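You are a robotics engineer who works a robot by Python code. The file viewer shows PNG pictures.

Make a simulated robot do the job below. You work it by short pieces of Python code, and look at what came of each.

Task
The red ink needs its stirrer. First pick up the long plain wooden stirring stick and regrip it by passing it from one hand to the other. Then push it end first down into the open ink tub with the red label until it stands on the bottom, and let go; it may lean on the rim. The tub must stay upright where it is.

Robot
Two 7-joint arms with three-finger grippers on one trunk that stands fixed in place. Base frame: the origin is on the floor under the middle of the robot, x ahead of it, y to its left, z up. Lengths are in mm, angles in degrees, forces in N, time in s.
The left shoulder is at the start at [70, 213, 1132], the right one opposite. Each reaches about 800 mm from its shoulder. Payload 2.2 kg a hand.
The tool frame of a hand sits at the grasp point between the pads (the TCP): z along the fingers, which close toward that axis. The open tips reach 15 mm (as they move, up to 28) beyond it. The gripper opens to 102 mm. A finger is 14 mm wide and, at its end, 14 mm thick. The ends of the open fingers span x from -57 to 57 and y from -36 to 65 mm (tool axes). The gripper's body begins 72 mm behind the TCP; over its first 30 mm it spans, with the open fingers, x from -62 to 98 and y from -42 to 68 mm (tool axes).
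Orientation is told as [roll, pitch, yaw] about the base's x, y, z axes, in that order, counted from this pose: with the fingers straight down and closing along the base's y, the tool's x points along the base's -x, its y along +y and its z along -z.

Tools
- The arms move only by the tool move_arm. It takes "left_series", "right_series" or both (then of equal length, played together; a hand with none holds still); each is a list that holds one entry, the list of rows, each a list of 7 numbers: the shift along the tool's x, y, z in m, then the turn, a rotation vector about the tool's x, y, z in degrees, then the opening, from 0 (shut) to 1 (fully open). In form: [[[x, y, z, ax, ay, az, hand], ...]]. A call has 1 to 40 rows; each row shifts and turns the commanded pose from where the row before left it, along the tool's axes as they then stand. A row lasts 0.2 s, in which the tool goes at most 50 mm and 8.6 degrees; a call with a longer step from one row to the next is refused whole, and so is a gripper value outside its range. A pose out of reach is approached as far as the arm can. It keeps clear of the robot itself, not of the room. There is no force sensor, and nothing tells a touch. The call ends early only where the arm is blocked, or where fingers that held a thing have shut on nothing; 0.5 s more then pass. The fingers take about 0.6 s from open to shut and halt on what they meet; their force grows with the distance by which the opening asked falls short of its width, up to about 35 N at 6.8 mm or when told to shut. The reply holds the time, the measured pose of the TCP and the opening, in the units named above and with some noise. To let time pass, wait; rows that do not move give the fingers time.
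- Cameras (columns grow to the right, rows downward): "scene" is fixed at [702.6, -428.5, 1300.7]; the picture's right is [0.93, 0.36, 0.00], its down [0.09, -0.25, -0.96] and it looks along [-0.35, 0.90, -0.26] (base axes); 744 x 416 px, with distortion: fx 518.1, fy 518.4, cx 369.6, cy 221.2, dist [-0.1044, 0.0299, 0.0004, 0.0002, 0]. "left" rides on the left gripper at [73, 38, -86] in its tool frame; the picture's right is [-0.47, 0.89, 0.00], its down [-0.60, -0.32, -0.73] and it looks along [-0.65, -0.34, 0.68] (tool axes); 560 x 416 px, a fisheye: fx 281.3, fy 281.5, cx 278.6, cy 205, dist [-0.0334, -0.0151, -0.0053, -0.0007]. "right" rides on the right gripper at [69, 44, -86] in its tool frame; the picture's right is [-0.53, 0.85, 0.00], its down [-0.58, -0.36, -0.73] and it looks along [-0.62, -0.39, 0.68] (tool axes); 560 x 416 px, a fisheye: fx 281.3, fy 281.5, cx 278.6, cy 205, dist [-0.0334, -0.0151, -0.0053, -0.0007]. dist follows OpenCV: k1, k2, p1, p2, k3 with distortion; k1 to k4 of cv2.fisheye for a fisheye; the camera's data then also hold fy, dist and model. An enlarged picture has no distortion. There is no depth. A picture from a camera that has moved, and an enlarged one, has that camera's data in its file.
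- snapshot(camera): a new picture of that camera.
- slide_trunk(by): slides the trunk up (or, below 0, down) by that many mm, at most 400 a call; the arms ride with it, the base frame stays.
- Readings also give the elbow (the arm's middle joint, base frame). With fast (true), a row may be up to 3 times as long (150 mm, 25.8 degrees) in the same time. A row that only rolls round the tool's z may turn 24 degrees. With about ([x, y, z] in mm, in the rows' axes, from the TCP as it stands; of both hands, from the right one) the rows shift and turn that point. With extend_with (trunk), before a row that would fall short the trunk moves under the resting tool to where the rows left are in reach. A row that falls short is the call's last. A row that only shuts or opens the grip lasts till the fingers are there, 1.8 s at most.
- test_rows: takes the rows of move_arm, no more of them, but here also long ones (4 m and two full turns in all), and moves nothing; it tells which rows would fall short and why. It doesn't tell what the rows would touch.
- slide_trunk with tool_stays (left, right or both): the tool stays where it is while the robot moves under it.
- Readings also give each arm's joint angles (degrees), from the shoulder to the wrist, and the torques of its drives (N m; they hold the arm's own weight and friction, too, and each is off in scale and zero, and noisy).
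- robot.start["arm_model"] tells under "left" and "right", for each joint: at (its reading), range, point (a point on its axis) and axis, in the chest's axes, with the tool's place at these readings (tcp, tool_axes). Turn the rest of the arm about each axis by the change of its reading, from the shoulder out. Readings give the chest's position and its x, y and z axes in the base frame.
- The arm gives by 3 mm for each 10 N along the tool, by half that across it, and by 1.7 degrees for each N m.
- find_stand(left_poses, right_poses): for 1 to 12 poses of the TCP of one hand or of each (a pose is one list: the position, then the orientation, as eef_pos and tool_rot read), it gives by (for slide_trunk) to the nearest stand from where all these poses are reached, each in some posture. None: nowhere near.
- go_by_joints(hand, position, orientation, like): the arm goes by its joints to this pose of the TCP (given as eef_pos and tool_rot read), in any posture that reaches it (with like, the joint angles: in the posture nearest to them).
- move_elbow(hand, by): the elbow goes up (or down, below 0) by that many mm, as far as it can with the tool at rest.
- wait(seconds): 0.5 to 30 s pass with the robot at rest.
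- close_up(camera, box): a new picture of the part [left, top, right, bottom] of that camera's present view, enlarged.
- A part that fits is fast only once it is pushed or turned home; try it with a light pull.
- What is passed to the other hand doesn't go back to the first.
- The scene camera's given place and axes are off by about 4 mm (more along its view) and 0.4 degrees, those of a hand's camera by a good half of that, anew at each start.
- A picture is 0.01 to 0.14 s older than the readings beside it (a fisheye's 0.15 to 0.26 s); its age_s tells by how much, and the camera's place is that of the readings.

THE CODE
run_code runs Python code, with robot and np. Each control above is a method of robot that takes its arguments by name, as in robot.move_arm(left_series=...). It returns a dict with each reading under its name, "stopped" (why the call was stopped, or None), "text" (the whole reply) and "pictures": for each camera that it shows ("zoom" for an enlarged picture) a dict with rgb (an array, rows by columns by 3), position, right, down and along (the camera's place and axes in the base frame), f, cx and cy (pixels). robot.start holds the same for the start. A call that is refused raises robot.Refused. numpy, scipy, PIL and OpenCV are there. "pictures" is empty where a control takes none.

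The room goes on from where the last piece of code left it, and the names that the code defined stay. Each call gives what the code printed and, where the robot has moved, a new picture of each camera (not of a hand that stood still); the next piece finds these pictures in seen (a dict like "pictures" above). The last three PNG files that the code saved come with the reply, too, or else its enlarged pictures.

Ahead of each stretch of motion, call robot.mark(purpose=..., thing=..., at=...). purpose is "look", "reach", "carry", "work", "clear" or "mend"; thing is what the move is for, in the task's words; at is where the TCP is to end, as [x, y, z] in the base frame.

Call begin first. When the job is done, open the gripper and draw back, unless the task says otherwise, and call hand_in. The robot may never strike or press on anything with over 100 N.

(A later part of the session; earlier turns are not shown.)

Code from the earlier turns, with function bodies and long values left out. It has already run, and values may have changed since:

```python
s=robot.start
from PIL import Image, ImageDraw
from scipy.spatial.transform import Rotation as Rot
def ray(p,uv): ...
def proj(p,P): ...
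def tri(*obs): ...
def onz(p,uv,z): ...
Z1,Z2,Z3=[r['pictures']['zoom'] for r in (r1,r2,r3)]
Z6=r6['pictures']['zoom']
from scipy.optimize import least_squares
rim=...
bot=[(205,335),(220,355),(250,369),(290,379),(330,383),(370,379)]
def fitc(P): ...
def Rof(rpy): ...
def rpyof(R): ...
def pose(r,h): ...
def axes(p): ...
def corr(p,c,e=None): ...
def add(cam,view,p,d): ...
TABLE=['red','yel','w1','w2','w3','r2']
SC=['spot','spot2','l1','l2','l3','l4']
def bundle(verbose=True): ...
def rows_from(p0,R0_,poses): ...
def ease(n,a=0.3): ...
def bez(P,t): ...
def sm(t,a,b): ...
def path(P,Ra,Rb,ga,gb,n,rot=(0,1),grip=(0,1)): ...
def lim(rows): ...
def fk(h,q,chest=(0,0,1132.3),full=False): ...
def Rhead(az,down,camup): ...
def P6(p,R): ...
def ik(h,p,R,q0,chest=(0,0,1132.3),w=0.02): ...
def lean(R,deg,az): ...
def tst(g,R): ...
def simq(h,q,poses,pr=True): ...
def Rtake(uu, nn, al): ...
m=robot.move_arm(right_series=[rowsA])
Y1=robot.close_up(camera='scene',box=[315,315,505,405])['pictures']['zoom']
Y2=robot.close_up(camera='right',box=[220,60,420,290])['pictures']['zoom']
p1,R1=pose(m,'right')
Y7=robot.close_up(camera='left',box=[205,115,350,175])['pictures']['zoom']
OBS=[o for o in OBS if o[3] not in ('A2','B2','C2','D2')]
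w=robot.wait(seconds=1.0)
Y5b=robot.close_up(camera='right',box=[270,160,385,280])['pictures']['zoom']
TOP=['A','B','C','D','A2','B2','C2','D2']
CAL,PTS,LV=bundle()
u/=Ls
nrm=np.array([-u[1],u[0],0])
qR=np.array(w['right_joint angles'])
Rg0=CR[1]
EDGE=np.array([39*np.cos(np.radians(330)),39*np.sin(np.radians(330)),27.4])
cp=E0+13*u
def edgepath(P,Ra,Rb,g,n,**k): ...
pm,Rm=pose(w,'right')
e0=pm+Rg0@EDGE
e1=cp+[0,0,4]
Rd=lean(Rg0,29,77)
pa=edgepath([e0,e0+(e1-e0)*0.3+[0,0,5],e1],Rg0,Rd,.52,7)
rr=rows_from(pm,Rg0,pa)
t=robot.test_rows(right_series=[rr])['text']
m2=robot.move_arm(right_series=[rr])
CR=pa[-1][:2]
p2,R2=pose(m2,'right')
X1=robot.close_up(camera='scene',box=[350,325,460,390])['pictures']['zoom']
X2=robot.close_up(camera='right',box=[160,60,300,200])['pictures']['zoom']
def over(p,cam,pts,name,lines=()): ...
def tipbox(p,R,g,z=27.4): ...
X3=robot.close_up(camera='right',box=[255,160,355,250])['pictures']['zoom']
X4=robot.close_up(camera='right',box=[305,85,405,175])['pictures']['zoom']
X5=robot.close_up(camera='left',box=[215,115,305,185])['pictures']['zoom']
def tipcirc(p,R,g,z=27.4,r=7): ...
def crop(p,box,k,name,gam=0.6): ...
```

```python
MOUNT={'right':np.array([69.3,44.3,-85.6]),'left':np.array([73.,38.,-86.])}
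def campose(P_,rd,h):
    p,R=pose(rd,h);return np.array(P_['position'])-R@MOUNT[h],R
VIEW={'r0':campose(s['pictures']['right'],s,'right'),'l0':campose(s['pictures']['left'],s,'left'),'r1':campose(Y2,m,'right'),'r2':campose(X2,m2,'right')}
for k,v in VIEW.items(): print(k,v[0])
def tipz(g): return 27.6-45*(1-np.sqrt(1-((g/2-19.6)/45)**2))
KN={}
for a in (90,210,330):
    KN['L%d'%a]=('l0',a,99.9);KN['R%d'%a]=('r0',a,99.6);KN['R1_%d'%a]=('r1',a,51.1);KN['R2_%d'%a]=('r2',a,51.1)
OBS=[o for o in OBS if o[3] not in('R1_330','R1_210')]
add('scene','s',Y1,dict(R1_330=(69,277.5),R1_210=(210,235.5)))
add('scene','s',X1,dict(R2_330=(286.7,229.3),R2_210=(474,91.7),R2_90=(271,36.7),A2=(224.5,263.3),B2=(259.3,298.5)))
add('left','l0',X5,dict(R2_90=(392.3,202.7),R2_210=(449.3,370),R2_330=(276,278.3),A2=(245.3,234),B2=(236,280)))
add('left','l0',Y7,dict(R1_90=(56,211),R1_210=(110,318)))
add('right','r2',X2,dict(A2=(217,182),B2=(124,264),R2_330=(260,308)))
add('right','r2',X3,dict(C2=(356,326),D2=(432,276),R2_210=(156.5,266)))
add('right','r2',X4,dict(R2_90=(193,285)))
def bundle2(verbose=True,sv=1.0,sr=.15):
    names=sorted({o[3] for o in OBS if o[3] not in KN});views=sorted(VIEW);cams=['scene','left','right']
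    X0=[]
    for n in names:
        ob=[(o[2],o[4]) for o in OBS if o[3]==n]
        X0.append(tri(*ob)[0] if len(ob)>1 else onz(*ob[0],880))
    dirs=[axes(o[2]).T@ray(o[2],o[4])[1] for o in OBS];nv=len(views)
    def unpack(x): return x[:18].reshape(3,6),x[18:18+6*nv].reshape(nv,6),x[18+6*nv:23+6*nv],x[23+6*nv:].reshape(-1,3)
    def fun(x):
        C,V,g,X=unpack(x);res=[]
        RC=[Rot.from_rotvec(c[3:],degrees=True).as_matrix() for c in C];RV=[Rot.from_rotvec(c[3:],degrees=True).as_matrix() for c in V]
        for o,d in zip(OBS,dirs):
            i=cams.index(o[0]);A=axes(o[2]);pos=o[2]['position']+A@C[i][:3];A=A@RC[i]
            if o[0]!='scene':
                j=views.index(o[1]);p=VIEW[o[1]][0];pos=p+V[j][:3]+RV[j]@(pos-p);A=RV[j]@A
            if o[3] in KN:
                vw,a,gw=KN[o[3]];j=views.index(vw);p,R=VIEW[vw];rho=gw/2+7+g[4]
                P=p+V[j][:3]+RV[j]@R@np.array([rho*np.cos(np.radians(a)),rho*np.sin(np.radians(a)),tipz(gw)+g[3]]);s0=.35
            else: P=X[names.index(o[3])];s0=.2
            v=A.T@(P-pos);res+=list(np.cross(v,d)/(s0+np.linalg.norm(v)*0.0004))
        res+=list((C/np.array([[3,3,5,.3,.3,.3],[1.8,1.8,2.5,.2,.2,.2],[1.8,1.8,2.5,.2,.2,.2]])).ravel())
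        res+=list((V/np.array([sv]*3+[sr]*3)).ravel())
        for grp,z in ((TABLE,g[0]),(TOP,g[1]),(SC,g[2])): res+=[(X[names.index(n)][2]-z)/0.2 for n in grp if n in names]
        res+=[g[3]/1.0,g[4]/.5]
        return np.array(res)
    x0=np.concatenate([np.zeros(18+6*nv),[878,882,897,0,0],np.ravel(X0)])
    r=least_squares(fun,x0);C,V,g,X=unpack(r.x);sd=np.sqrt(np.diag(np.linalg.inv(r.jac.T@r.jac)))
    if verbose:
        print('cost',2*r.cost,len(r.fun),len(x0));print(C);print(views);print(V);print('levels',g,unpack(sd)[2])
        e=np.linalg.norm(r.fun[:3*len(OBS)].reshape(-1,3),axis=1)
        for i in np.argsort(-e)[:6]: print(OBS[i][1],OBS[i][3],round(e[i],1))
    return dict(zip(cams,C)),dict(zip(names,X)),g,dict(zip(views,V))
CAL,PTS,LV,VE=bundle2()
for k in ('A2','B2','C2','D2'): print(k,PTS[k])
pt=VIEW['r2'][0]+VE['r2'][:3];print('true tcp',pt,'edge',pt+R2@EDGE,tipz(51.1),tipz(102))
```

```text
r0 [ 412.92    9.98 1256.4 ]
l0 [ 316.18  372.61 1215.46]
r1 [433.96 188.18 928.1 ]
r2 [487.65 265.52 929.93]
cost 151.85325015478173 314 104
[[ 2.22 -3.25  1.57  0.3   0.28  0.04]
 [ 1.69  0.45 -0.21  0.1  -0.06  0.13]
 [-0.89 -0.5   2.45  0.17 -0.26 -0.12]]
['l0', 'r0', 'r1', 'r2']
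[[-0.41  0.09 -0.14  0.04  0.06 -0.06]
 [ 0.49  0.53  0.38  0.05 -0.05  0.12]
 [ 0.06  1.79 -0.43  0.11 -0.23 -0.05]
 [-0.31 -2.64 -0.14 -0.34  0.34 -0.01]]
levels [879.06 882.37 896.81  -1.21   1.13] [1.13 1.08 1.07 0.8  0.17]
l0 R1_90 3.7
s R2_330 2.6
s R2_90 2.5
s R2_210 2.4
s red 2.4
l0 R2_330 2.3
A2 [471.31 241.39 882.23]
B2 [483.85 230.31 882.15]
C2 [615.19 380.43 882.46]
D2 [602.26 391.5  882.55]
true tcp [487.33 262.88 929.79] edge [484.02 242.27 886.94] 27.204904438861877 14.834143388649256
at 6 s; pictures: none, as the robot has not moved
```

```python
CAL,PTS,LV,VE=bundle2(sv=1.5,sr=.3)
def st(n):
    return tri(*[(corr(o[2],CAL[o[0]]),o[4]) for o in OBS if o[3]==n and o[1] in('s','l0')])
for n in ('A2','B2','C2','D2','R2_330','R2_210','R2_90','R1_210'): print(n,*st(n))
for a in (330,210,90): print(a,p2+R2@np.array([32.5*np.cos(np.radians(a)),32.5*np.sin(np.radians(a)),27.2]))
print(p1+R1@np.array([32.5*np.cos(np.radians(210)),32.5*np.sin(np.radians(210)),27.2]))
c=st('R2_330')[0];e=c+R2@np.array([6.5*.866,-6.5*.5,0]);Ec=(st('A2')[0]+st('B2')[0])/2
print('edge rel',(e-Ec)@u,(e-Ec)@nrm,(e-Ec)[2])
print(fk('right',m2['right_joint angles'],m2['chest position'])[0])
```

```text
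cost 125.74628835988217 314 104
[[ 2.48 -2.9   2.05  0.29  0.26  0.04]
 [ 1.63  0.32  0.48  0.04 -0.04  0.08]
 [-0.98 -1.    2.61  0.07 -0.22 -0.11]]
['l0', 'r0', 'r1', 'r2']
[[-0.61  0.22 -0.39  0.06  0.12 -0.11]
 [ 0.6   0.62  0.24  0.03  0.04  0.12]
 [-0.06  1.57 -0.78  0.15 -0.58 -0.05]
 [-0.38 -2.97  0.28 -0.56  0.61 -0.03]]
levels [878.73 882.02 896.52  -0.82   1.1 ] [1.34 1.29 1.27 0.82 0.18]
l0 R1_90 3.2
s R2_330 2.7
s red 2.3
s R2_210 2.3
s R2_90 2.2
l0 R2_330 1.9
A2 [472.44 240.56 882.47] [0.8, 0.8, 0.4, 0.5]
B2 [485.18 229.35 882.45] [1.3, 1.3, 0.6, 0.5]
C2 [615.45 379.85 882.63] [0.7, 0.7]
D2 [602.4  390.6  883.47] [0.8, 0.8]
R2_330 [485.82 244.83 891.86] [0.7, 0.7]
R2_210 [522.17 283.19 916.77] [0.3, 0.3]
R2_90 [464.98 294.66 915.89] [0.4, 0.4]
R1_210 [466.58 200.31 901.52] [0.4, 0.4]
330 [485.41 249.19 890.17]
210 [520.82 285.74 914.23]
90 [465.58 296.52 913.31]
[464.91 199.63 900.6 ]
edge rel 7.1526268607992876 -1.6775073545753936 6.249396245861362
[488.79 265.82 931.15]
at 6 s; pictures: none, as the robot has not moved
```

```python
def go(h,poses,**k):
    global CR,CL
    C=CR if h=='right' else CL
    rr=rows_from(*C,poses);print(lim(rr))
    r=robot.move_arm(**{h+'_series':[rr]},**k)
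    if h=='right': CR=poses[-1][:2]
    else: CL=poses[-1][:2]
    print('stopped',r['stopped'],'cmd',poses[-1][0],rpyof(poses[-1][1]))
    print('\n'.join(l for l in r['text'].split('\n') if not l.startswith('left' if h=='right' else 'right')))
    return r
p,R=CR;tg=p+6*u+1.5*nrm+[0,0,-7.5]
robot.mark(purpose='mend',thing='wooden stirring stick',at=[float(v) for v in tg])
m3=go('right',[(p+5*u+1.5*nrm+[0,0,-3],R,.52),(tg,R,.52)])
X6=robot.close_up(camera='scene',box=[350,325,460,390])['pictures']['zoom']
X7=robot.close_up(camera='right',box=[160,60,300,200])['pictures']['zoom']
print(campose(X7,m3,'right')[0]-VIEW['r2'][0],tg-p)
```

```text
(2, np.float64(6.020797289396126), np.float64(0.0))
stopped None cmd [492.39 270.09 922.21] [ 14.53 -25.38  45.84]
time: 7.1
right_eef_pos: [490.8, 269.6, 924.7]
right_tool_rot: [14.4, -25.3, 45.8]
right_grip_width: 51.1
right_joint angles: [91.0, -21.0, -97.2, 48.1, -79.5, 56.6, -161.9]
right_joint torques: [11.96, -1.15, 4.13, -1.85, 0.04, -0.58, -0.03]
right_elbow: [341.2, -81.9, 1132.6]
right joints allow a turn about the tool's z of: [340.0, -10.0]
trunk travel left (down, up): [-669.0, 271.0]
chest position: [-0.9, -0.7, 1131.3]
chest axes: [[1.0, 0.0, 0.0009], [0.0, 1.0, 0.001], [-0.0009, -0.001, 1.0]]
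[ 1.92  2.5  -4.03] [ 2.82  5.5  -7.5 ]
at 7 s; pictures: scene, right, 075_zoom.png, 076_zoom.png
```

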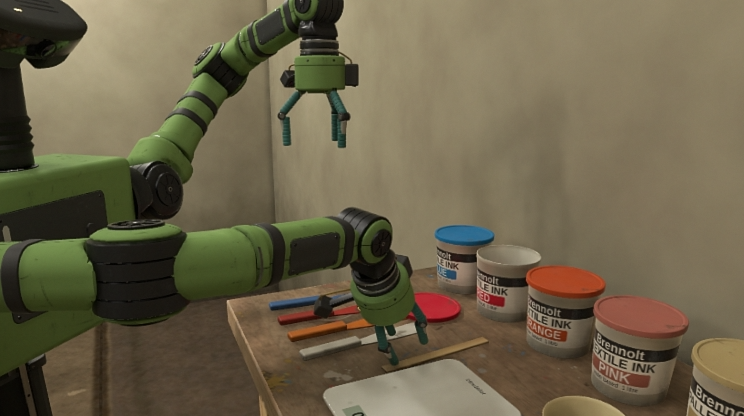

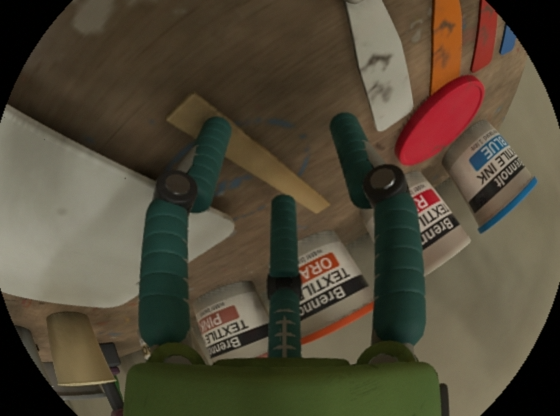

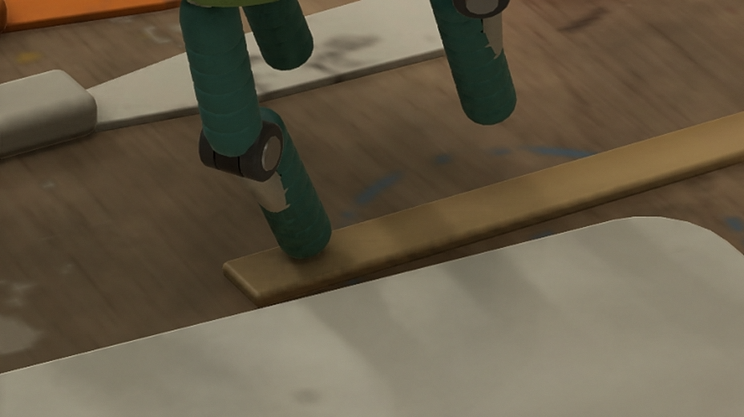

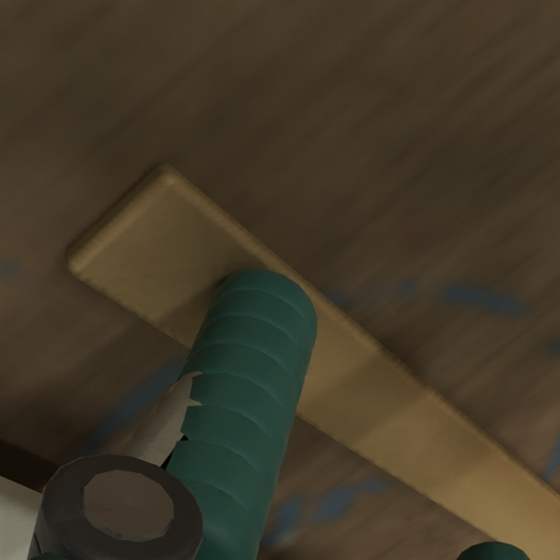

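```python
p,R=CR;e=p+R@EDGE
Re=lean(Rg0,10,77)
pb=edgepath([e,e+np.array([-73,-68.5,0])],R,Re,.52,10)
rr=rows_from(*CR,pb);t=robot.test_rows(right_series=[rr])['text'];print(t);assert t=='every row is in reach'
robot.mark(purpose='mend',thing='wooden stirring stick',at=[float(v) for v in pb[-1][0]])
m4=go('right',pb)
W1=robot.close_up(camera='scene',box=[300,320,460,405])['pictures']['zoom']
W2=robot.close_up(camera='right',box=[150,70,390,290])['pictures']['zoom']
W3=robot.close_up(camera='left',box=[185,105,325,185])['pictures']['zoom']
p4,R4=pose(m4,'right');print('edge',p4+R4@EDGE,campose(W2,m4,'right')[0]+R4@EDGE)
```

```text
every row is in reach
(10, np.float64(11.535929109633987), np.float64(2.4161644027873757))
stopped None cmd [422.27 214.08 913.1 ] [ 4.71 -8.83 48.76]
time: 9.5
right_eef_pos: [421.7, 213.3, 914.8]
right_tool_rot: [5.0, -8.9, 48.7]
right_grip_width: 51.1
right_joint angles: [98.7, -18.5, -102.9, 65.0, -76.3, 69.4, -147.7]
right_joint torques: [12.45, 1.64, 6.0, -3.15, -0.04, -0.13, -0.05]
right_elbow: [345.2, -92.4, 1168.3]
right joints allow a turn about the tool's z of: [180.0, -20.0]
trunk travel left (down, up): [-669.0, 271.0]
chest position: [-0.7, -0.8, 1132.3]
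chest axes: [[1.0, 0.0, 0.0], [0.0, 1.0, 0.0002], [0.0, -0.0002, 1.0]]
edge [415.44 180.36 880.93] [416.58 180.95 879.39]
at 9 s; pictures: scene, right, 080_zoom.png, 081_zoom.png, 082_zoom.png
```

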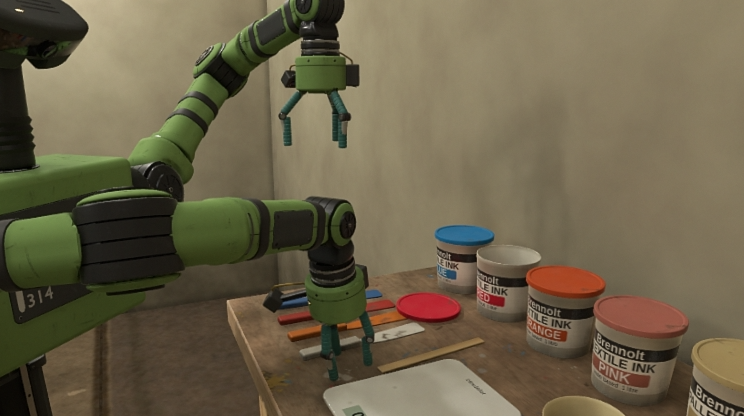

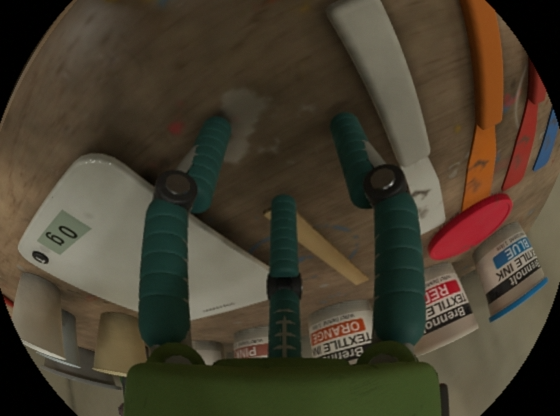

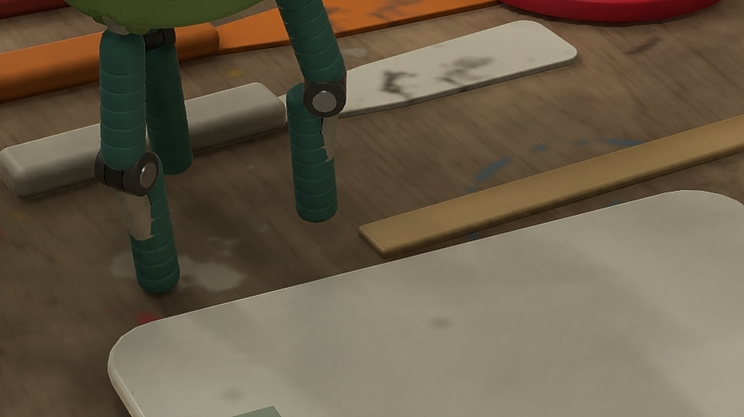

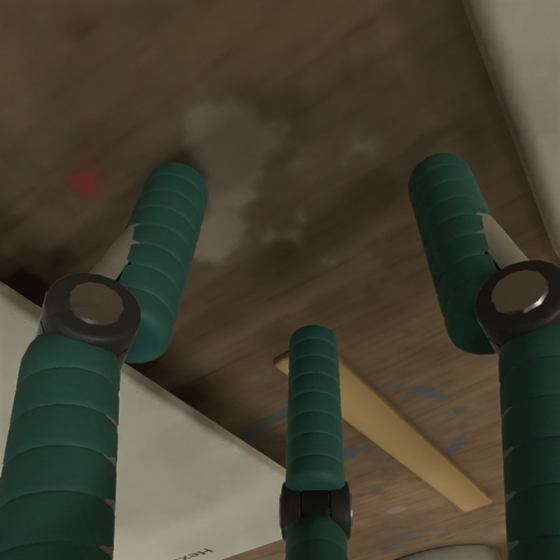

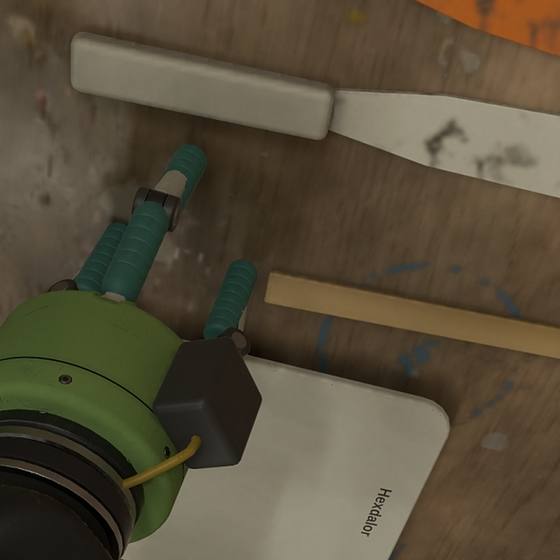

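```python
W4=robot.close_up(camera='left',box=[215,115,365,175])['pictures']['zoom']
W5=robot.close_up(camera='scene',box=[420,310,540,380])['pictures']['zoom']
crop(W1,(100,120,420,330),3,'a.png');crop(W3,(130,120,330,330),4,'b.png')
im=Image.new('RGB',(1304,560));im.paste(Image.fromarray(W4['rgb']),(0,0));im.paste(Image.fromarray(W5['rgb']),(560,0));im.save('c.png')
print(W3['position'],X5['position'],Z3['position'],W3['along']*100,X5['along']*100)
print(fk('right',m3['right_joint angles'],m3['chest position'])[0],fk('right',m4['right_joint angles'],m4['chest position'])[0])
```

```text
[ 243.4  410.5 1301. ] [ 242.8  410.2 1301.4] [ 242.9  410.2 1301.4] [ 65.   -33.77 -68.08] [ 64.92 -33.92 -68.08]
[490.54 269.24 923.94] [421.37 212.57 914.13]
at 9 s; pictures: a.png, b.png, c.png
```

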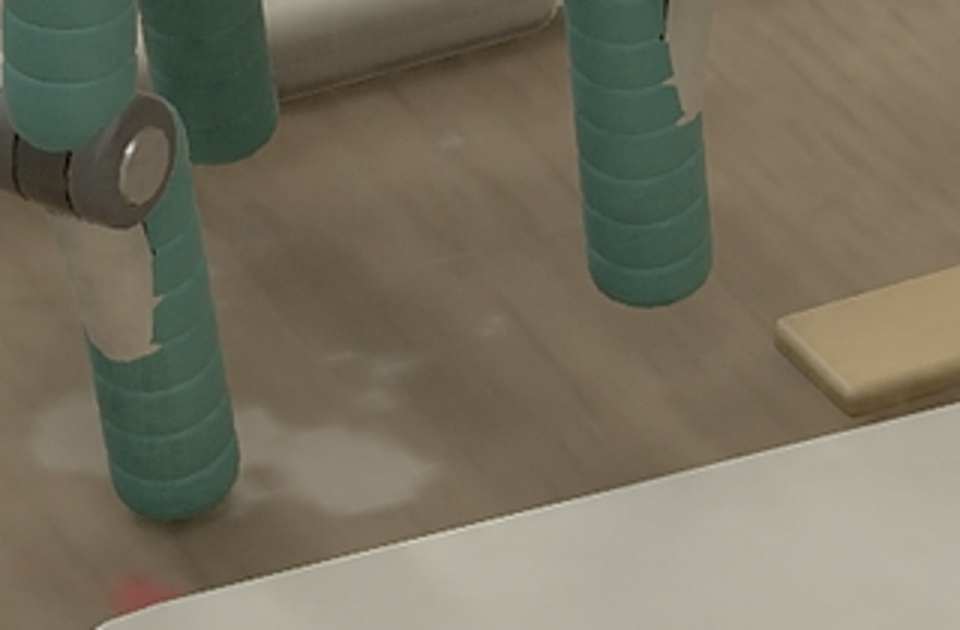

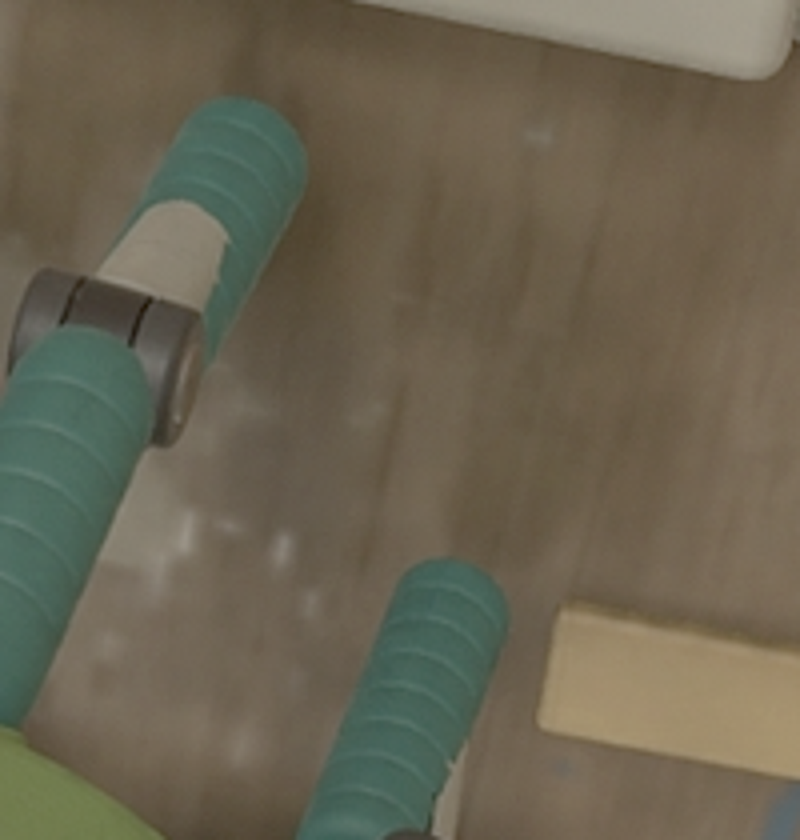

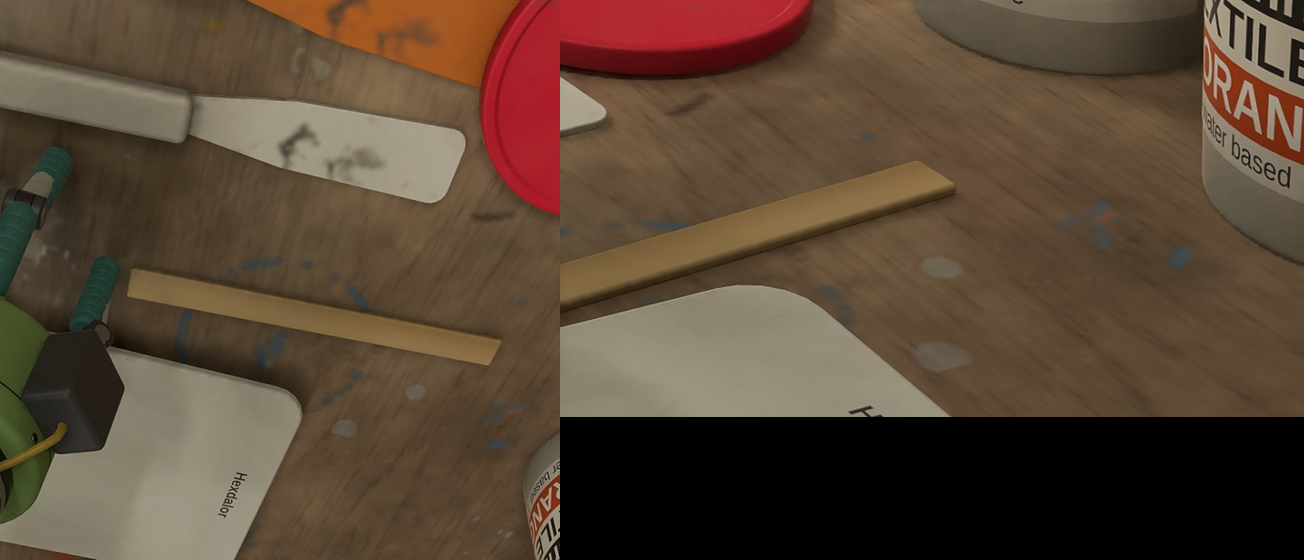

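```python
def asl0(p):
    q=dict(p)
    for k in ('position','right','down','along'): q[k]=Z3[k]
    return q
add('scene','s',W1,dict(R4_330=(100+176/3,120+482/3),R4_210=(100+651/3,120+274/3),R4_90=(100+219/3,120+130/3),A3=(100+777/3,120+321/3),B3=(100+849/3,120+398/3)))
add('left','l0',asl0(W3),dict(R4_90=(130+246/4,120+151/4),R4_210=(130+452/4,120+609/4),A3=(130+561/4,120+609/4),B3=(130+536/4,120+729/4)))
add('left','l0',asl0(W4),dict(C3=(488,365),D3=(502,342)))
add('scene','s',W5,dict(C3=(956-560,184),D3=(916-560,160),w1=(941-560,268),w2=(944-560,357)))
for n in ('A3','B3','C3','D3','R4_210','R4_90','w1','w2','red'): print(n,*st(n))
def tipc(a,g=51.1): return np.array([(g/2+7.8)*np.cos(np.radians(a)),(g/2+7.8)*np.sin(np.radians(a)),27.2])
for a in (210,90): print(a,st('R4_%d'%a)[0]-R4@tipc(a),p4)
pt=np.mean([st('R4_%d'%a)[0]-R4@tipc(a) for a in (210,90)],0);print('edge',pt+R4@EDGE)
for a in (210,90,330): print(a,st('R2_%d'%a)[0]-R2@tipc(a),p2)
crop(W5,(300,140,420,220),8,'a.png');crop(X7,(50,140,250,340),4,'b.png')
```

```text
A3 [466.74 236.7  882.64] [0.6, 0.6]
B3 [479.53 224.93 882.65] [0.8, 0.8]
C3 [609.03 375.67 883.28] [0.4, 0.4]
D3 [596.2  386.69 883.59] [1.1, 1.1]
R4_210 [455.72 228.66 890.83] [1.4, 1.4]
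R4_90 [398.35 240.37 890.57] [1.3, 1.3]
w1 [611.77 333.58 879.29] [0.8, 0.8]
w2 [619.53 287.14 879.38] [0.6, 0.6]
red [421.86 167.41 879.52] [1.6, 1.6]
210 [423.28 213.3  914.57] [421.7 213.3 914.8]
90 [422.62 214.06 914.47] [421.7 213.3 914.8]
edge [416.69 180.74 880.64]
210 [488.25 261.53 932.02] [487.7 264.3 929.7]
90 [487.75 261.93 932.09] [487.7 264.3 929.7]
330 [488.25 260.67 931.8 ] [487.7 264.3 929.7]
at 9 s; pictures: a.png, b.png
```

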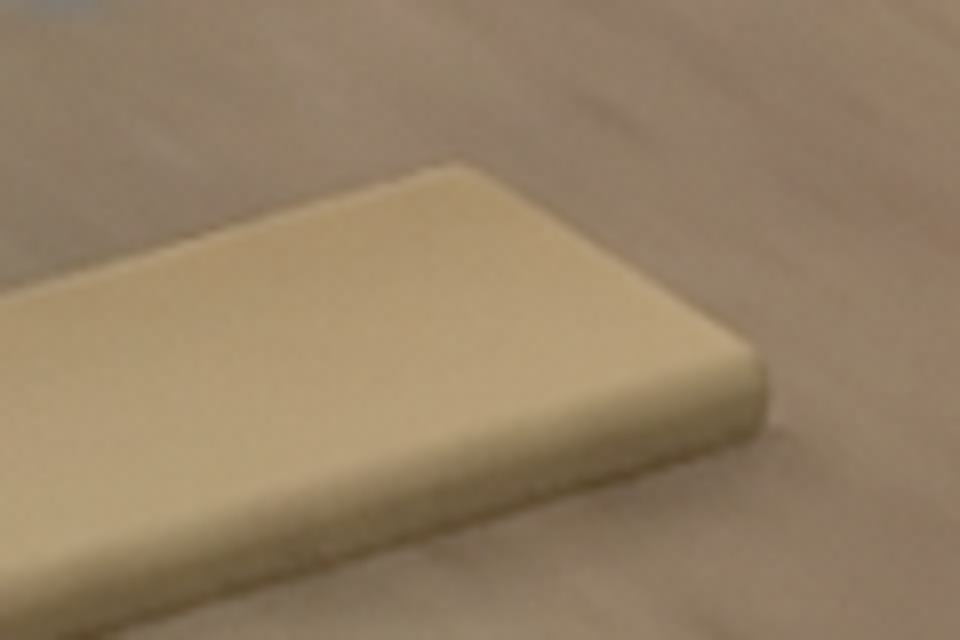

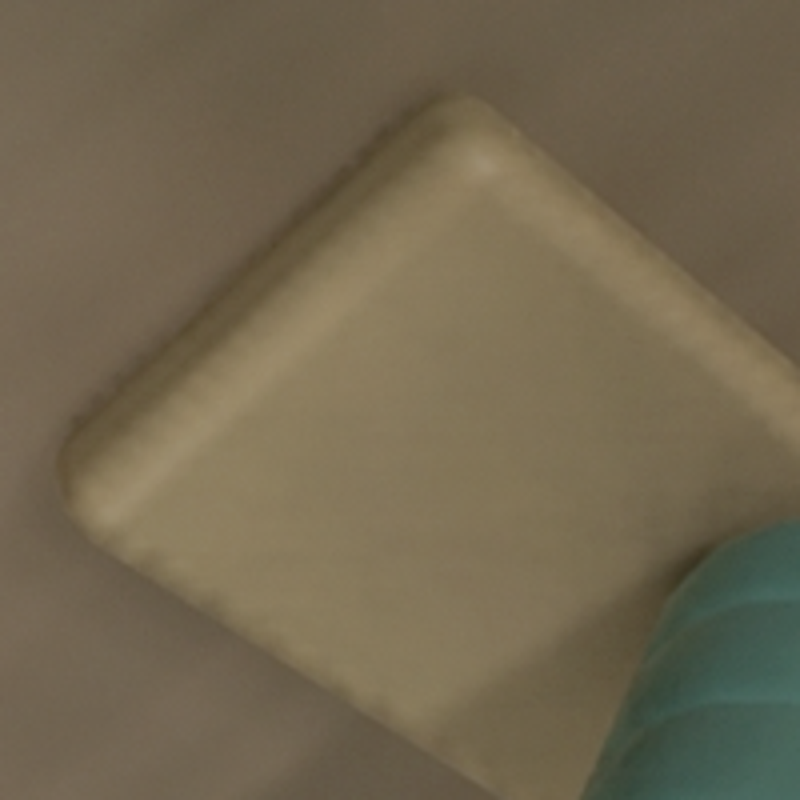

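```python
p,R=CR;en=p+R@EDGE
et=e+[0,0,-3.0];Rd=lean(Rg0,30,77)
pa=edgepath([en,en+(et-en)*0.15+[0,0,18],et+[0,0,30],et],R,Rd,.52,10,rot=(0,.8))
for p_,R_,_ in pa: print((p_+R_@EDGE-et)@u,(p_+R_@EDGE)[2])
dv=np.array([-70,-66,0.]);dv/=np.linalg.norm(dv)
pb=[pa[-1]]+edgepath([et,et+12*dv],Rd,Rd,.52,3)
simq('right',m4['right_joint angles'],pa+pb)
rr=rows_from(*CR,pa+pb);t=robot.test_rows(right_series=[rr])['text'];print(t);assert t=='every row is in reach'
robot.mark(purpose='mend',thing='wooden stirring stick',at=[float(v) for v in pb[-1][0]])
m5=go('right',pa+pb)
V1=robot.close_up(camera='scene',box=[300,320,460,405])['pictures']['zoom']
V2=robot.close_up(camera='right',box=[140,50,300,200])['pictures']['zoom']
V3=robot.close_up(camera='left',box=[215,115,365,175])['pictures']['zoom']
```

```text
-97.92171632311826 881.0589232917474
-91.24163282356483 885.3959285584599
-78.26921148066064 890.3564798073614
-61.82754272852373 893.9806200315081
-44.20560595479506 895.6847385950775
-27.30860115816336 895.0820168190405
-13.041728337317759 891.785636024367
-3.5465998129764658 885.6809292905723
-0.26967506631921767 879.188582092102
0.0 876.3534885950777
[423.41 214.77 915.29] [  98.76  -18.29 -102.8    65.26  -76.59   68.79 -147.58] 0.0 [ 345.3   -91.97 1168.24]
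[427.99 218.03 920.9 ] [  98.89  -17.26 -102.14   66.01  -77.07   67.13 -147.67] 0.0 [ 347.26  -96.91 1169.49]
[437.06 225.05 927.51] [  98.6   -16.63 -101.26   65.29  -77.58   65.04 -148.77] 0.0 [ 348.6  -99.9 1168.7]
[448.64 234.31 932.73] [  97.83  -16.67 -100.38   63.11  -77.96   62.95 -150.74] 0.0 [ 348.92  -99.66 1165.38]
[461.06 244.29 935.91] [  96.68  -17.1   -99.56   60.17  -78.25   60.78 -153.19] 0.0 [ 348.6   -97.47 1160.05]
[472.93 253.7  936.66] [  95.23  -17.57  -98.85   57.28  -78.57   58.34 -155.69] 0.0 [ 348.21  -95.13 1153.26]
[482.86 261.22 934.59] [  93.59  -17.61  -98.37   55.42  -79.07   55.45 -157.72] 0.0 [ 348.57  -94.88 1145.54]
[489.62 266.92 928.9 ] [  92.08  -18.82  -98.18   52.19  -79.02   54.46 -160.05] 0.0 [ 346.26  -89.01 1138.17]
[492.02 269.17 922.4 ] [  91.08  -19.77  -98.36   50.14  -79.     54.27 -161.31] 0.0 [ 344.22  -84.45 1133.25]
[492.22 269.36 919.57] [  90.75  -19.89  -98.52   49.9   -79.1    54.06 -161.47] 0.0 [ 343.97  -83.92 1131.56]
[492.22 269.36 919.57] [  90.75  -19.89  -98.52   49.9   -79.1    54.06 -161.47] 0.0 [ 343.97  -83.92 1131.56]
[489.58 266.87 919.57] [  91.08  -18.92  -98.82   52.01  -79.48   53.65 -160.18] 0.0 [ 346.12  -88.57 1133.04]
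[486.13 263.61 919.57] [  91.5   -17.73  -99.19   54.61  -79.97   53.13 -158.56] 0.0 [ 348.65  -94.35 1134.97]
[483.49 261.12 919.57] [  91.82  -16.87  -99.46   56.51  -80.35   52.76 -157.37] 0.0 [ 350.4   -98.58 1136.45]
every row is in reach
(14, np.float64(16.248662678104633), np.float64(3.179163687878125))
stopped None cmd [483.49 261.12 919.57] [ 15.1  -26.23  45.59]
time: 12.7
right_eef_pos: [483.2, 260.6, 921.0]
right_tool_rot: [14.8, -26.4, 45.9]
right_grip_width: 51.1
right_joint angles: [91.8, -16.7, -99.1, 57.1, -81.1, 53.0, -157.0]
right_joint torques: [13.53, 0.48, 5.24, -1.64, 0.04, -0.39, 0.03]
right_elbow: [352.4, -104.3, 1135.2]
right joints allow a turn about the tool's z of: [290.0, -10.0]
trunk travel left (down, up): [-669.0, 271.0]
chest position: [-0.8, -0.7, 1132.3]
chest axes: [[1.0, 0.0, 0.0001], [0.0, 1.0, 0.0001], [-0.0001, -0.0001, 1.0]]
at 13 s; pictures: scene, right, 088_zoom.png, 089_zoom.png, 090_zoom.png
```

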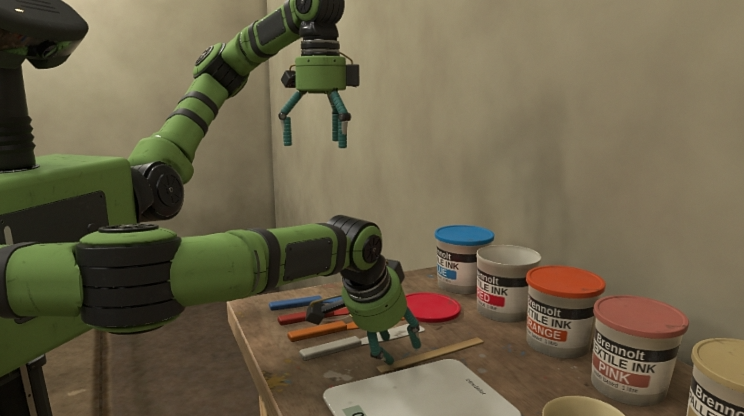

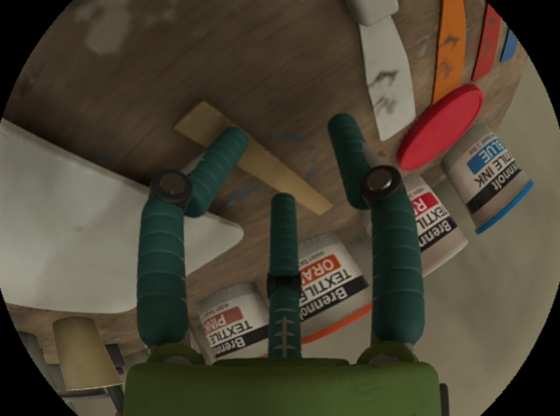

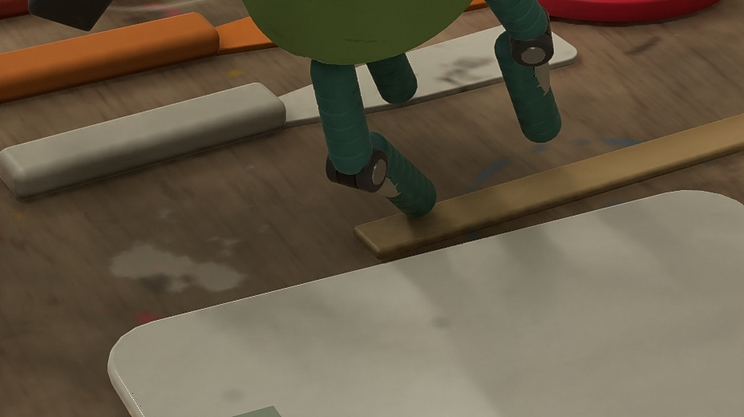

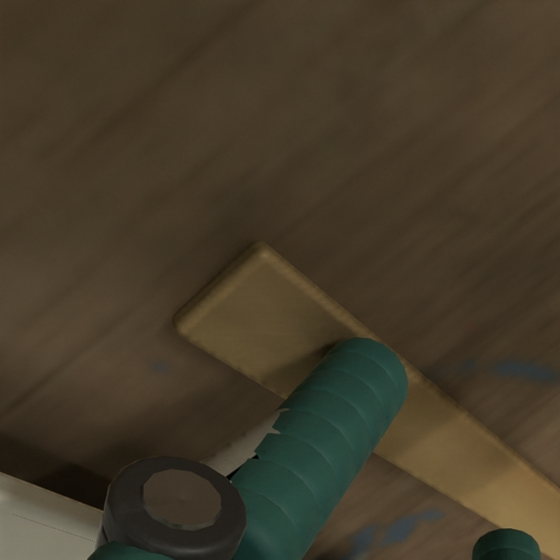

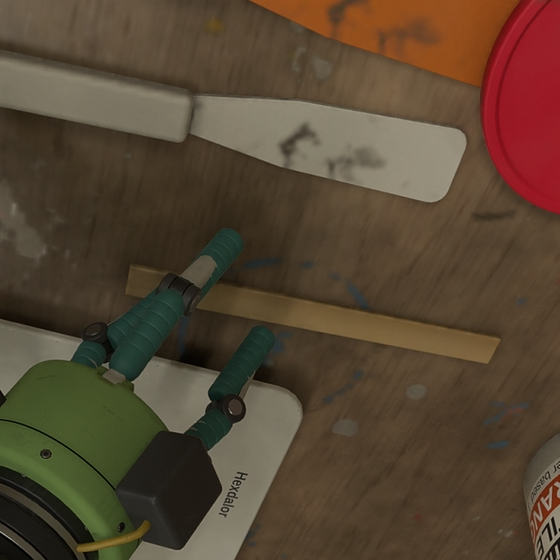

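```python
p,R=CR
pb=path([p,p+16*dv+[0,0,-0.7]],R,R,.52,.52,3)
robot.mark(purpose='mend',thing='wooden stirring stick',at=[float(v) for v in p+92*dv])
m6=go('right',pb)
V1=robot.close_up(camera='scene',box=[300,320,460,405])['pictures']['zoom']
V2=robot.close_up(camera='right',box=[140,50,300,200])['pictures']['zoom']
```

```text
(3, np.float64(6.32493798569938), np.float64(0.0))
stopped None cmd [471.85 250.15 918.87] [ 15.1  -26.23  45.59]
time: 13.6
right_eef_pos: [470.5, 250.8, 918.8]
right_tool_rot: [14.8, -26.3, 46.0]
right_grip_width: 51.1
right_joint angles: [93.0, -13.4, -100.3, 64.6, -82.9, 51.4, -152.0]
right_joint torques: [13.48, 0.63, 5.83, -1.77, 0.02, -0.37, 0.0]
right_elbow: [356.9, -115.8, 1143.5]
right joints allow a turn about the tool's z of: [310.0, -20.0]
trunk travel left (down, up): [-669.0, 271.0]
chest position: [-0.8, -0.8, 1132.3]
chest axes: [[1.0, 0.0, 0.0001], [0.0, 1.0, 0.0002], [-0.0001, -0.0002, 1.0]]
at 14 s; pictures: scene, right, 093_zoom.png, 094_zoom.png
```

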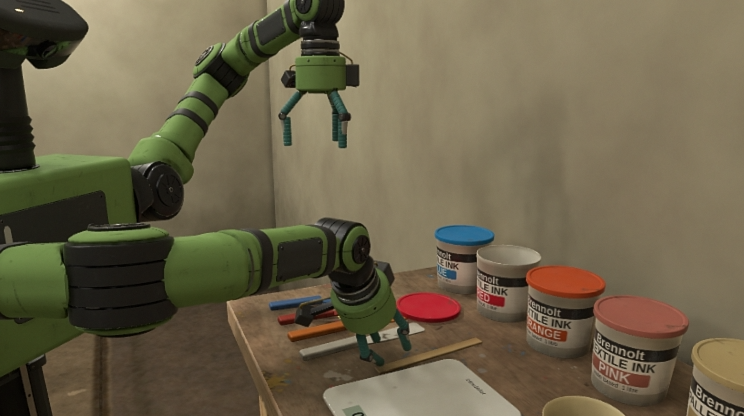

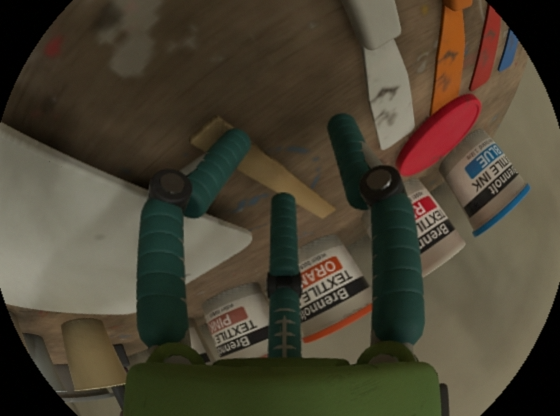

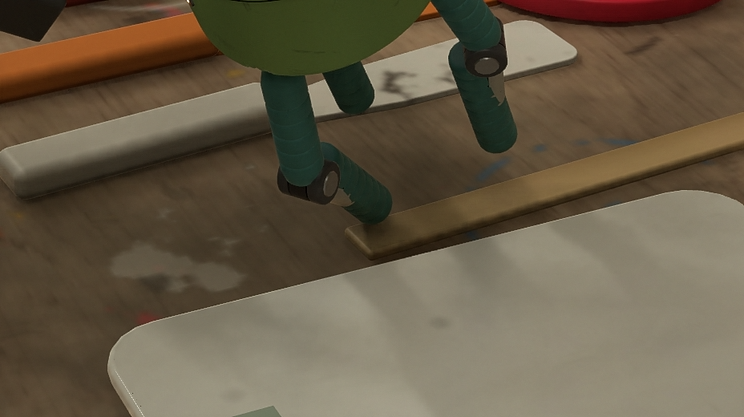

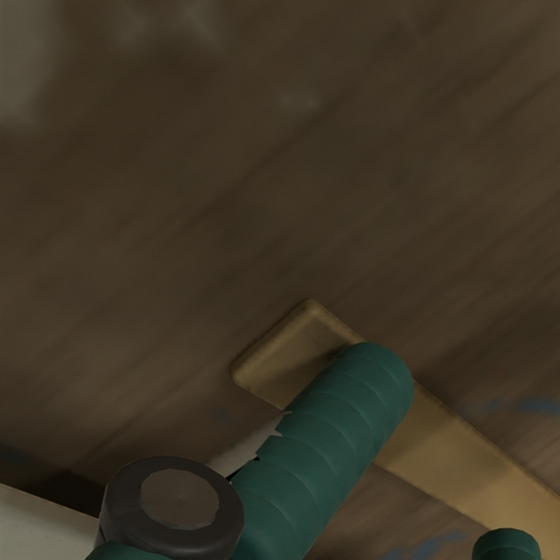

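```python
U1=robot.close_up(camera='scene',box=[465,235,700,410])['pictures']['zoom']
U2=robot.close_up(camera='left',box=[215,115,365,175])['pictures']['zoom']
U3=robot.close_up(camera='left',box=[320,160,440,290])['pictures']['zoom']
U4=robot.close_up(camera='scene',box=[420,310,540,380])['pictures']['zoom']
im=Image.new('RGB',(1304,977));im.paste(Image.fromarray(U2['rgb']),(0,0));im.paste(Image.fromarray(U4['rgb']),(560,0));im.crop((0,0,1304,560)).save('a.png')
Image.fromarray(U1['rgb']).save('b.png');Image.fromarray(U3['rgb']).save('c.png')
```

```text
at 14 s; pictures: a.png, b.png, c.png
```

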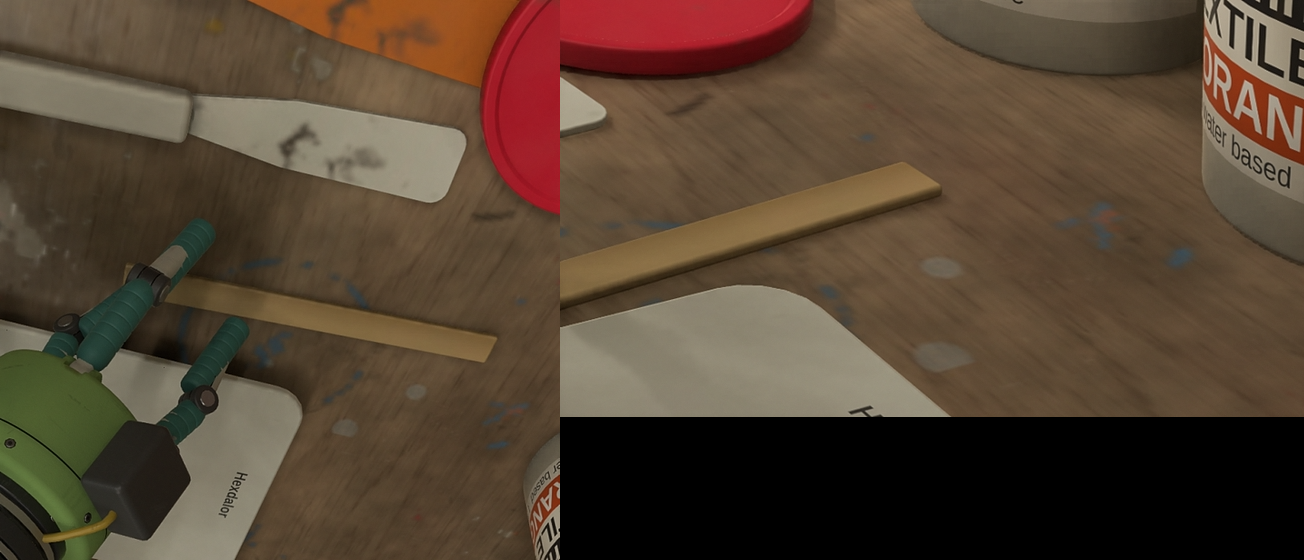

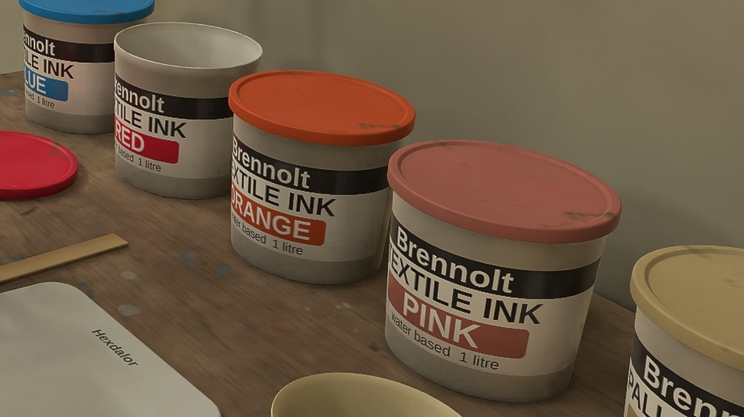

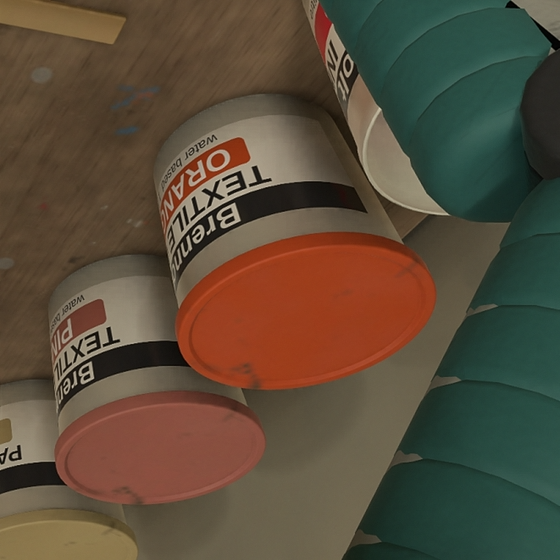

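```python
cs=lambda p:corr(p,CAL['scene']);cl=lambda p:corr(asl0(p),CAL['left'])
C4=tri((cs(U4),(942-560,186)),(cl(U2),(484,363)));D4=tri((cs(U4),(902-560,161)),(cl(U2),(498,339)));print(C4,D4)
A4=onz(cs(V1),(345,228),882.7);B4=onz(cs(V1),(369,253),882.7)
E0=(A4+B4)/2;E1=(C4[0]+D4[0])/2
u=E1-E0;u[2]=0;Ls=np.linalg.norm(u);u/=Ls;nrm=np.array([-u[1],u[0],0]);yaw=np.degrees(np.arctan2(u[1],u[0]));print(E0,E1,Ls,yaw)
print('smudge',tri((cs(U1),(362,126)),(cl(U3),(244,371))))
ol=[(229,92),(250,74),(290,69),(340,74),(390,90),(415,112),(385,131),(330,133),(280,124),(245,110)]
ol2=[(178,335),(200,372),(260,389),(330,381),(390,355),(436,300),(410,262),(340,244),(270,254),(210,284)]
for z in (992,996,1000): print(z,fitc([onz(cs(U1),v,z) for v in ol]),fitc([onz(cl(U3),v,z) for v in ol2]))
print('orange bottom',fitc([onz(cs(U1),v,879.3) for v in [(232,248),(250,267),(290,281),(330,285),(365,276)]]))
print('red bottom',fitc([onz(cs(Z2),v,879.3) for v in bot]))
for z in (992,994,996): print('red rim',z,fitc([onz(cs(Z2),v,z) for v in rim]))
crop(Z6,(380,80,600,380),3,'a.png',1)
```

```text
(array([605.8 , 373.93, 883.33]), [1.1, 1.1]) (array([592.7 , 385.22, 883.62]), [1.6, 1.6])
[468.51 228.08 882.7 ] [599.25 379.57 883.47] 200.10976624083398 49.20510903074635
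smudge (array([754.85, 379.51, 997.36]), [2.1, 2.1])
992 (array([726.5 , 430.98,  63.24]), np.float64(0.5851407346328841)) (array([736.  , 415.81,  63.43]), np.float64(1.1876226208983063))
996 (array([726.21, 419.96,  62.42]), np.float64(0.5776136888881014)) (array([729.64, 415.75,  62.61]), np.float64(1.1722642810351669))
1000 (array([725.92, 408.95,  61.61]), np.float64(0.5700866431432803)) (array([723.28, 415.69,  61.79]), np.float64(1.1569059411720013))
orange bottom (array([723.75, 413.17,  49.26]), np.float64(0.5462035967321561))
red bottom (array([622.76, 519.08,  51.11]), np.float64(0.3769135260572906))
red rim 992 (array([623.36, 524.77,  59.36]), np.float64(0.6760439859975219))
red rim 994 (array([623.88, 518.66,  58.98]), np.float64(0.6716957893100757))
red rim 996 (array([624.4 , 512.55,  58.6 ]), np.float64(0.6673475926225435))
at 14 s; pictures: a.png
```

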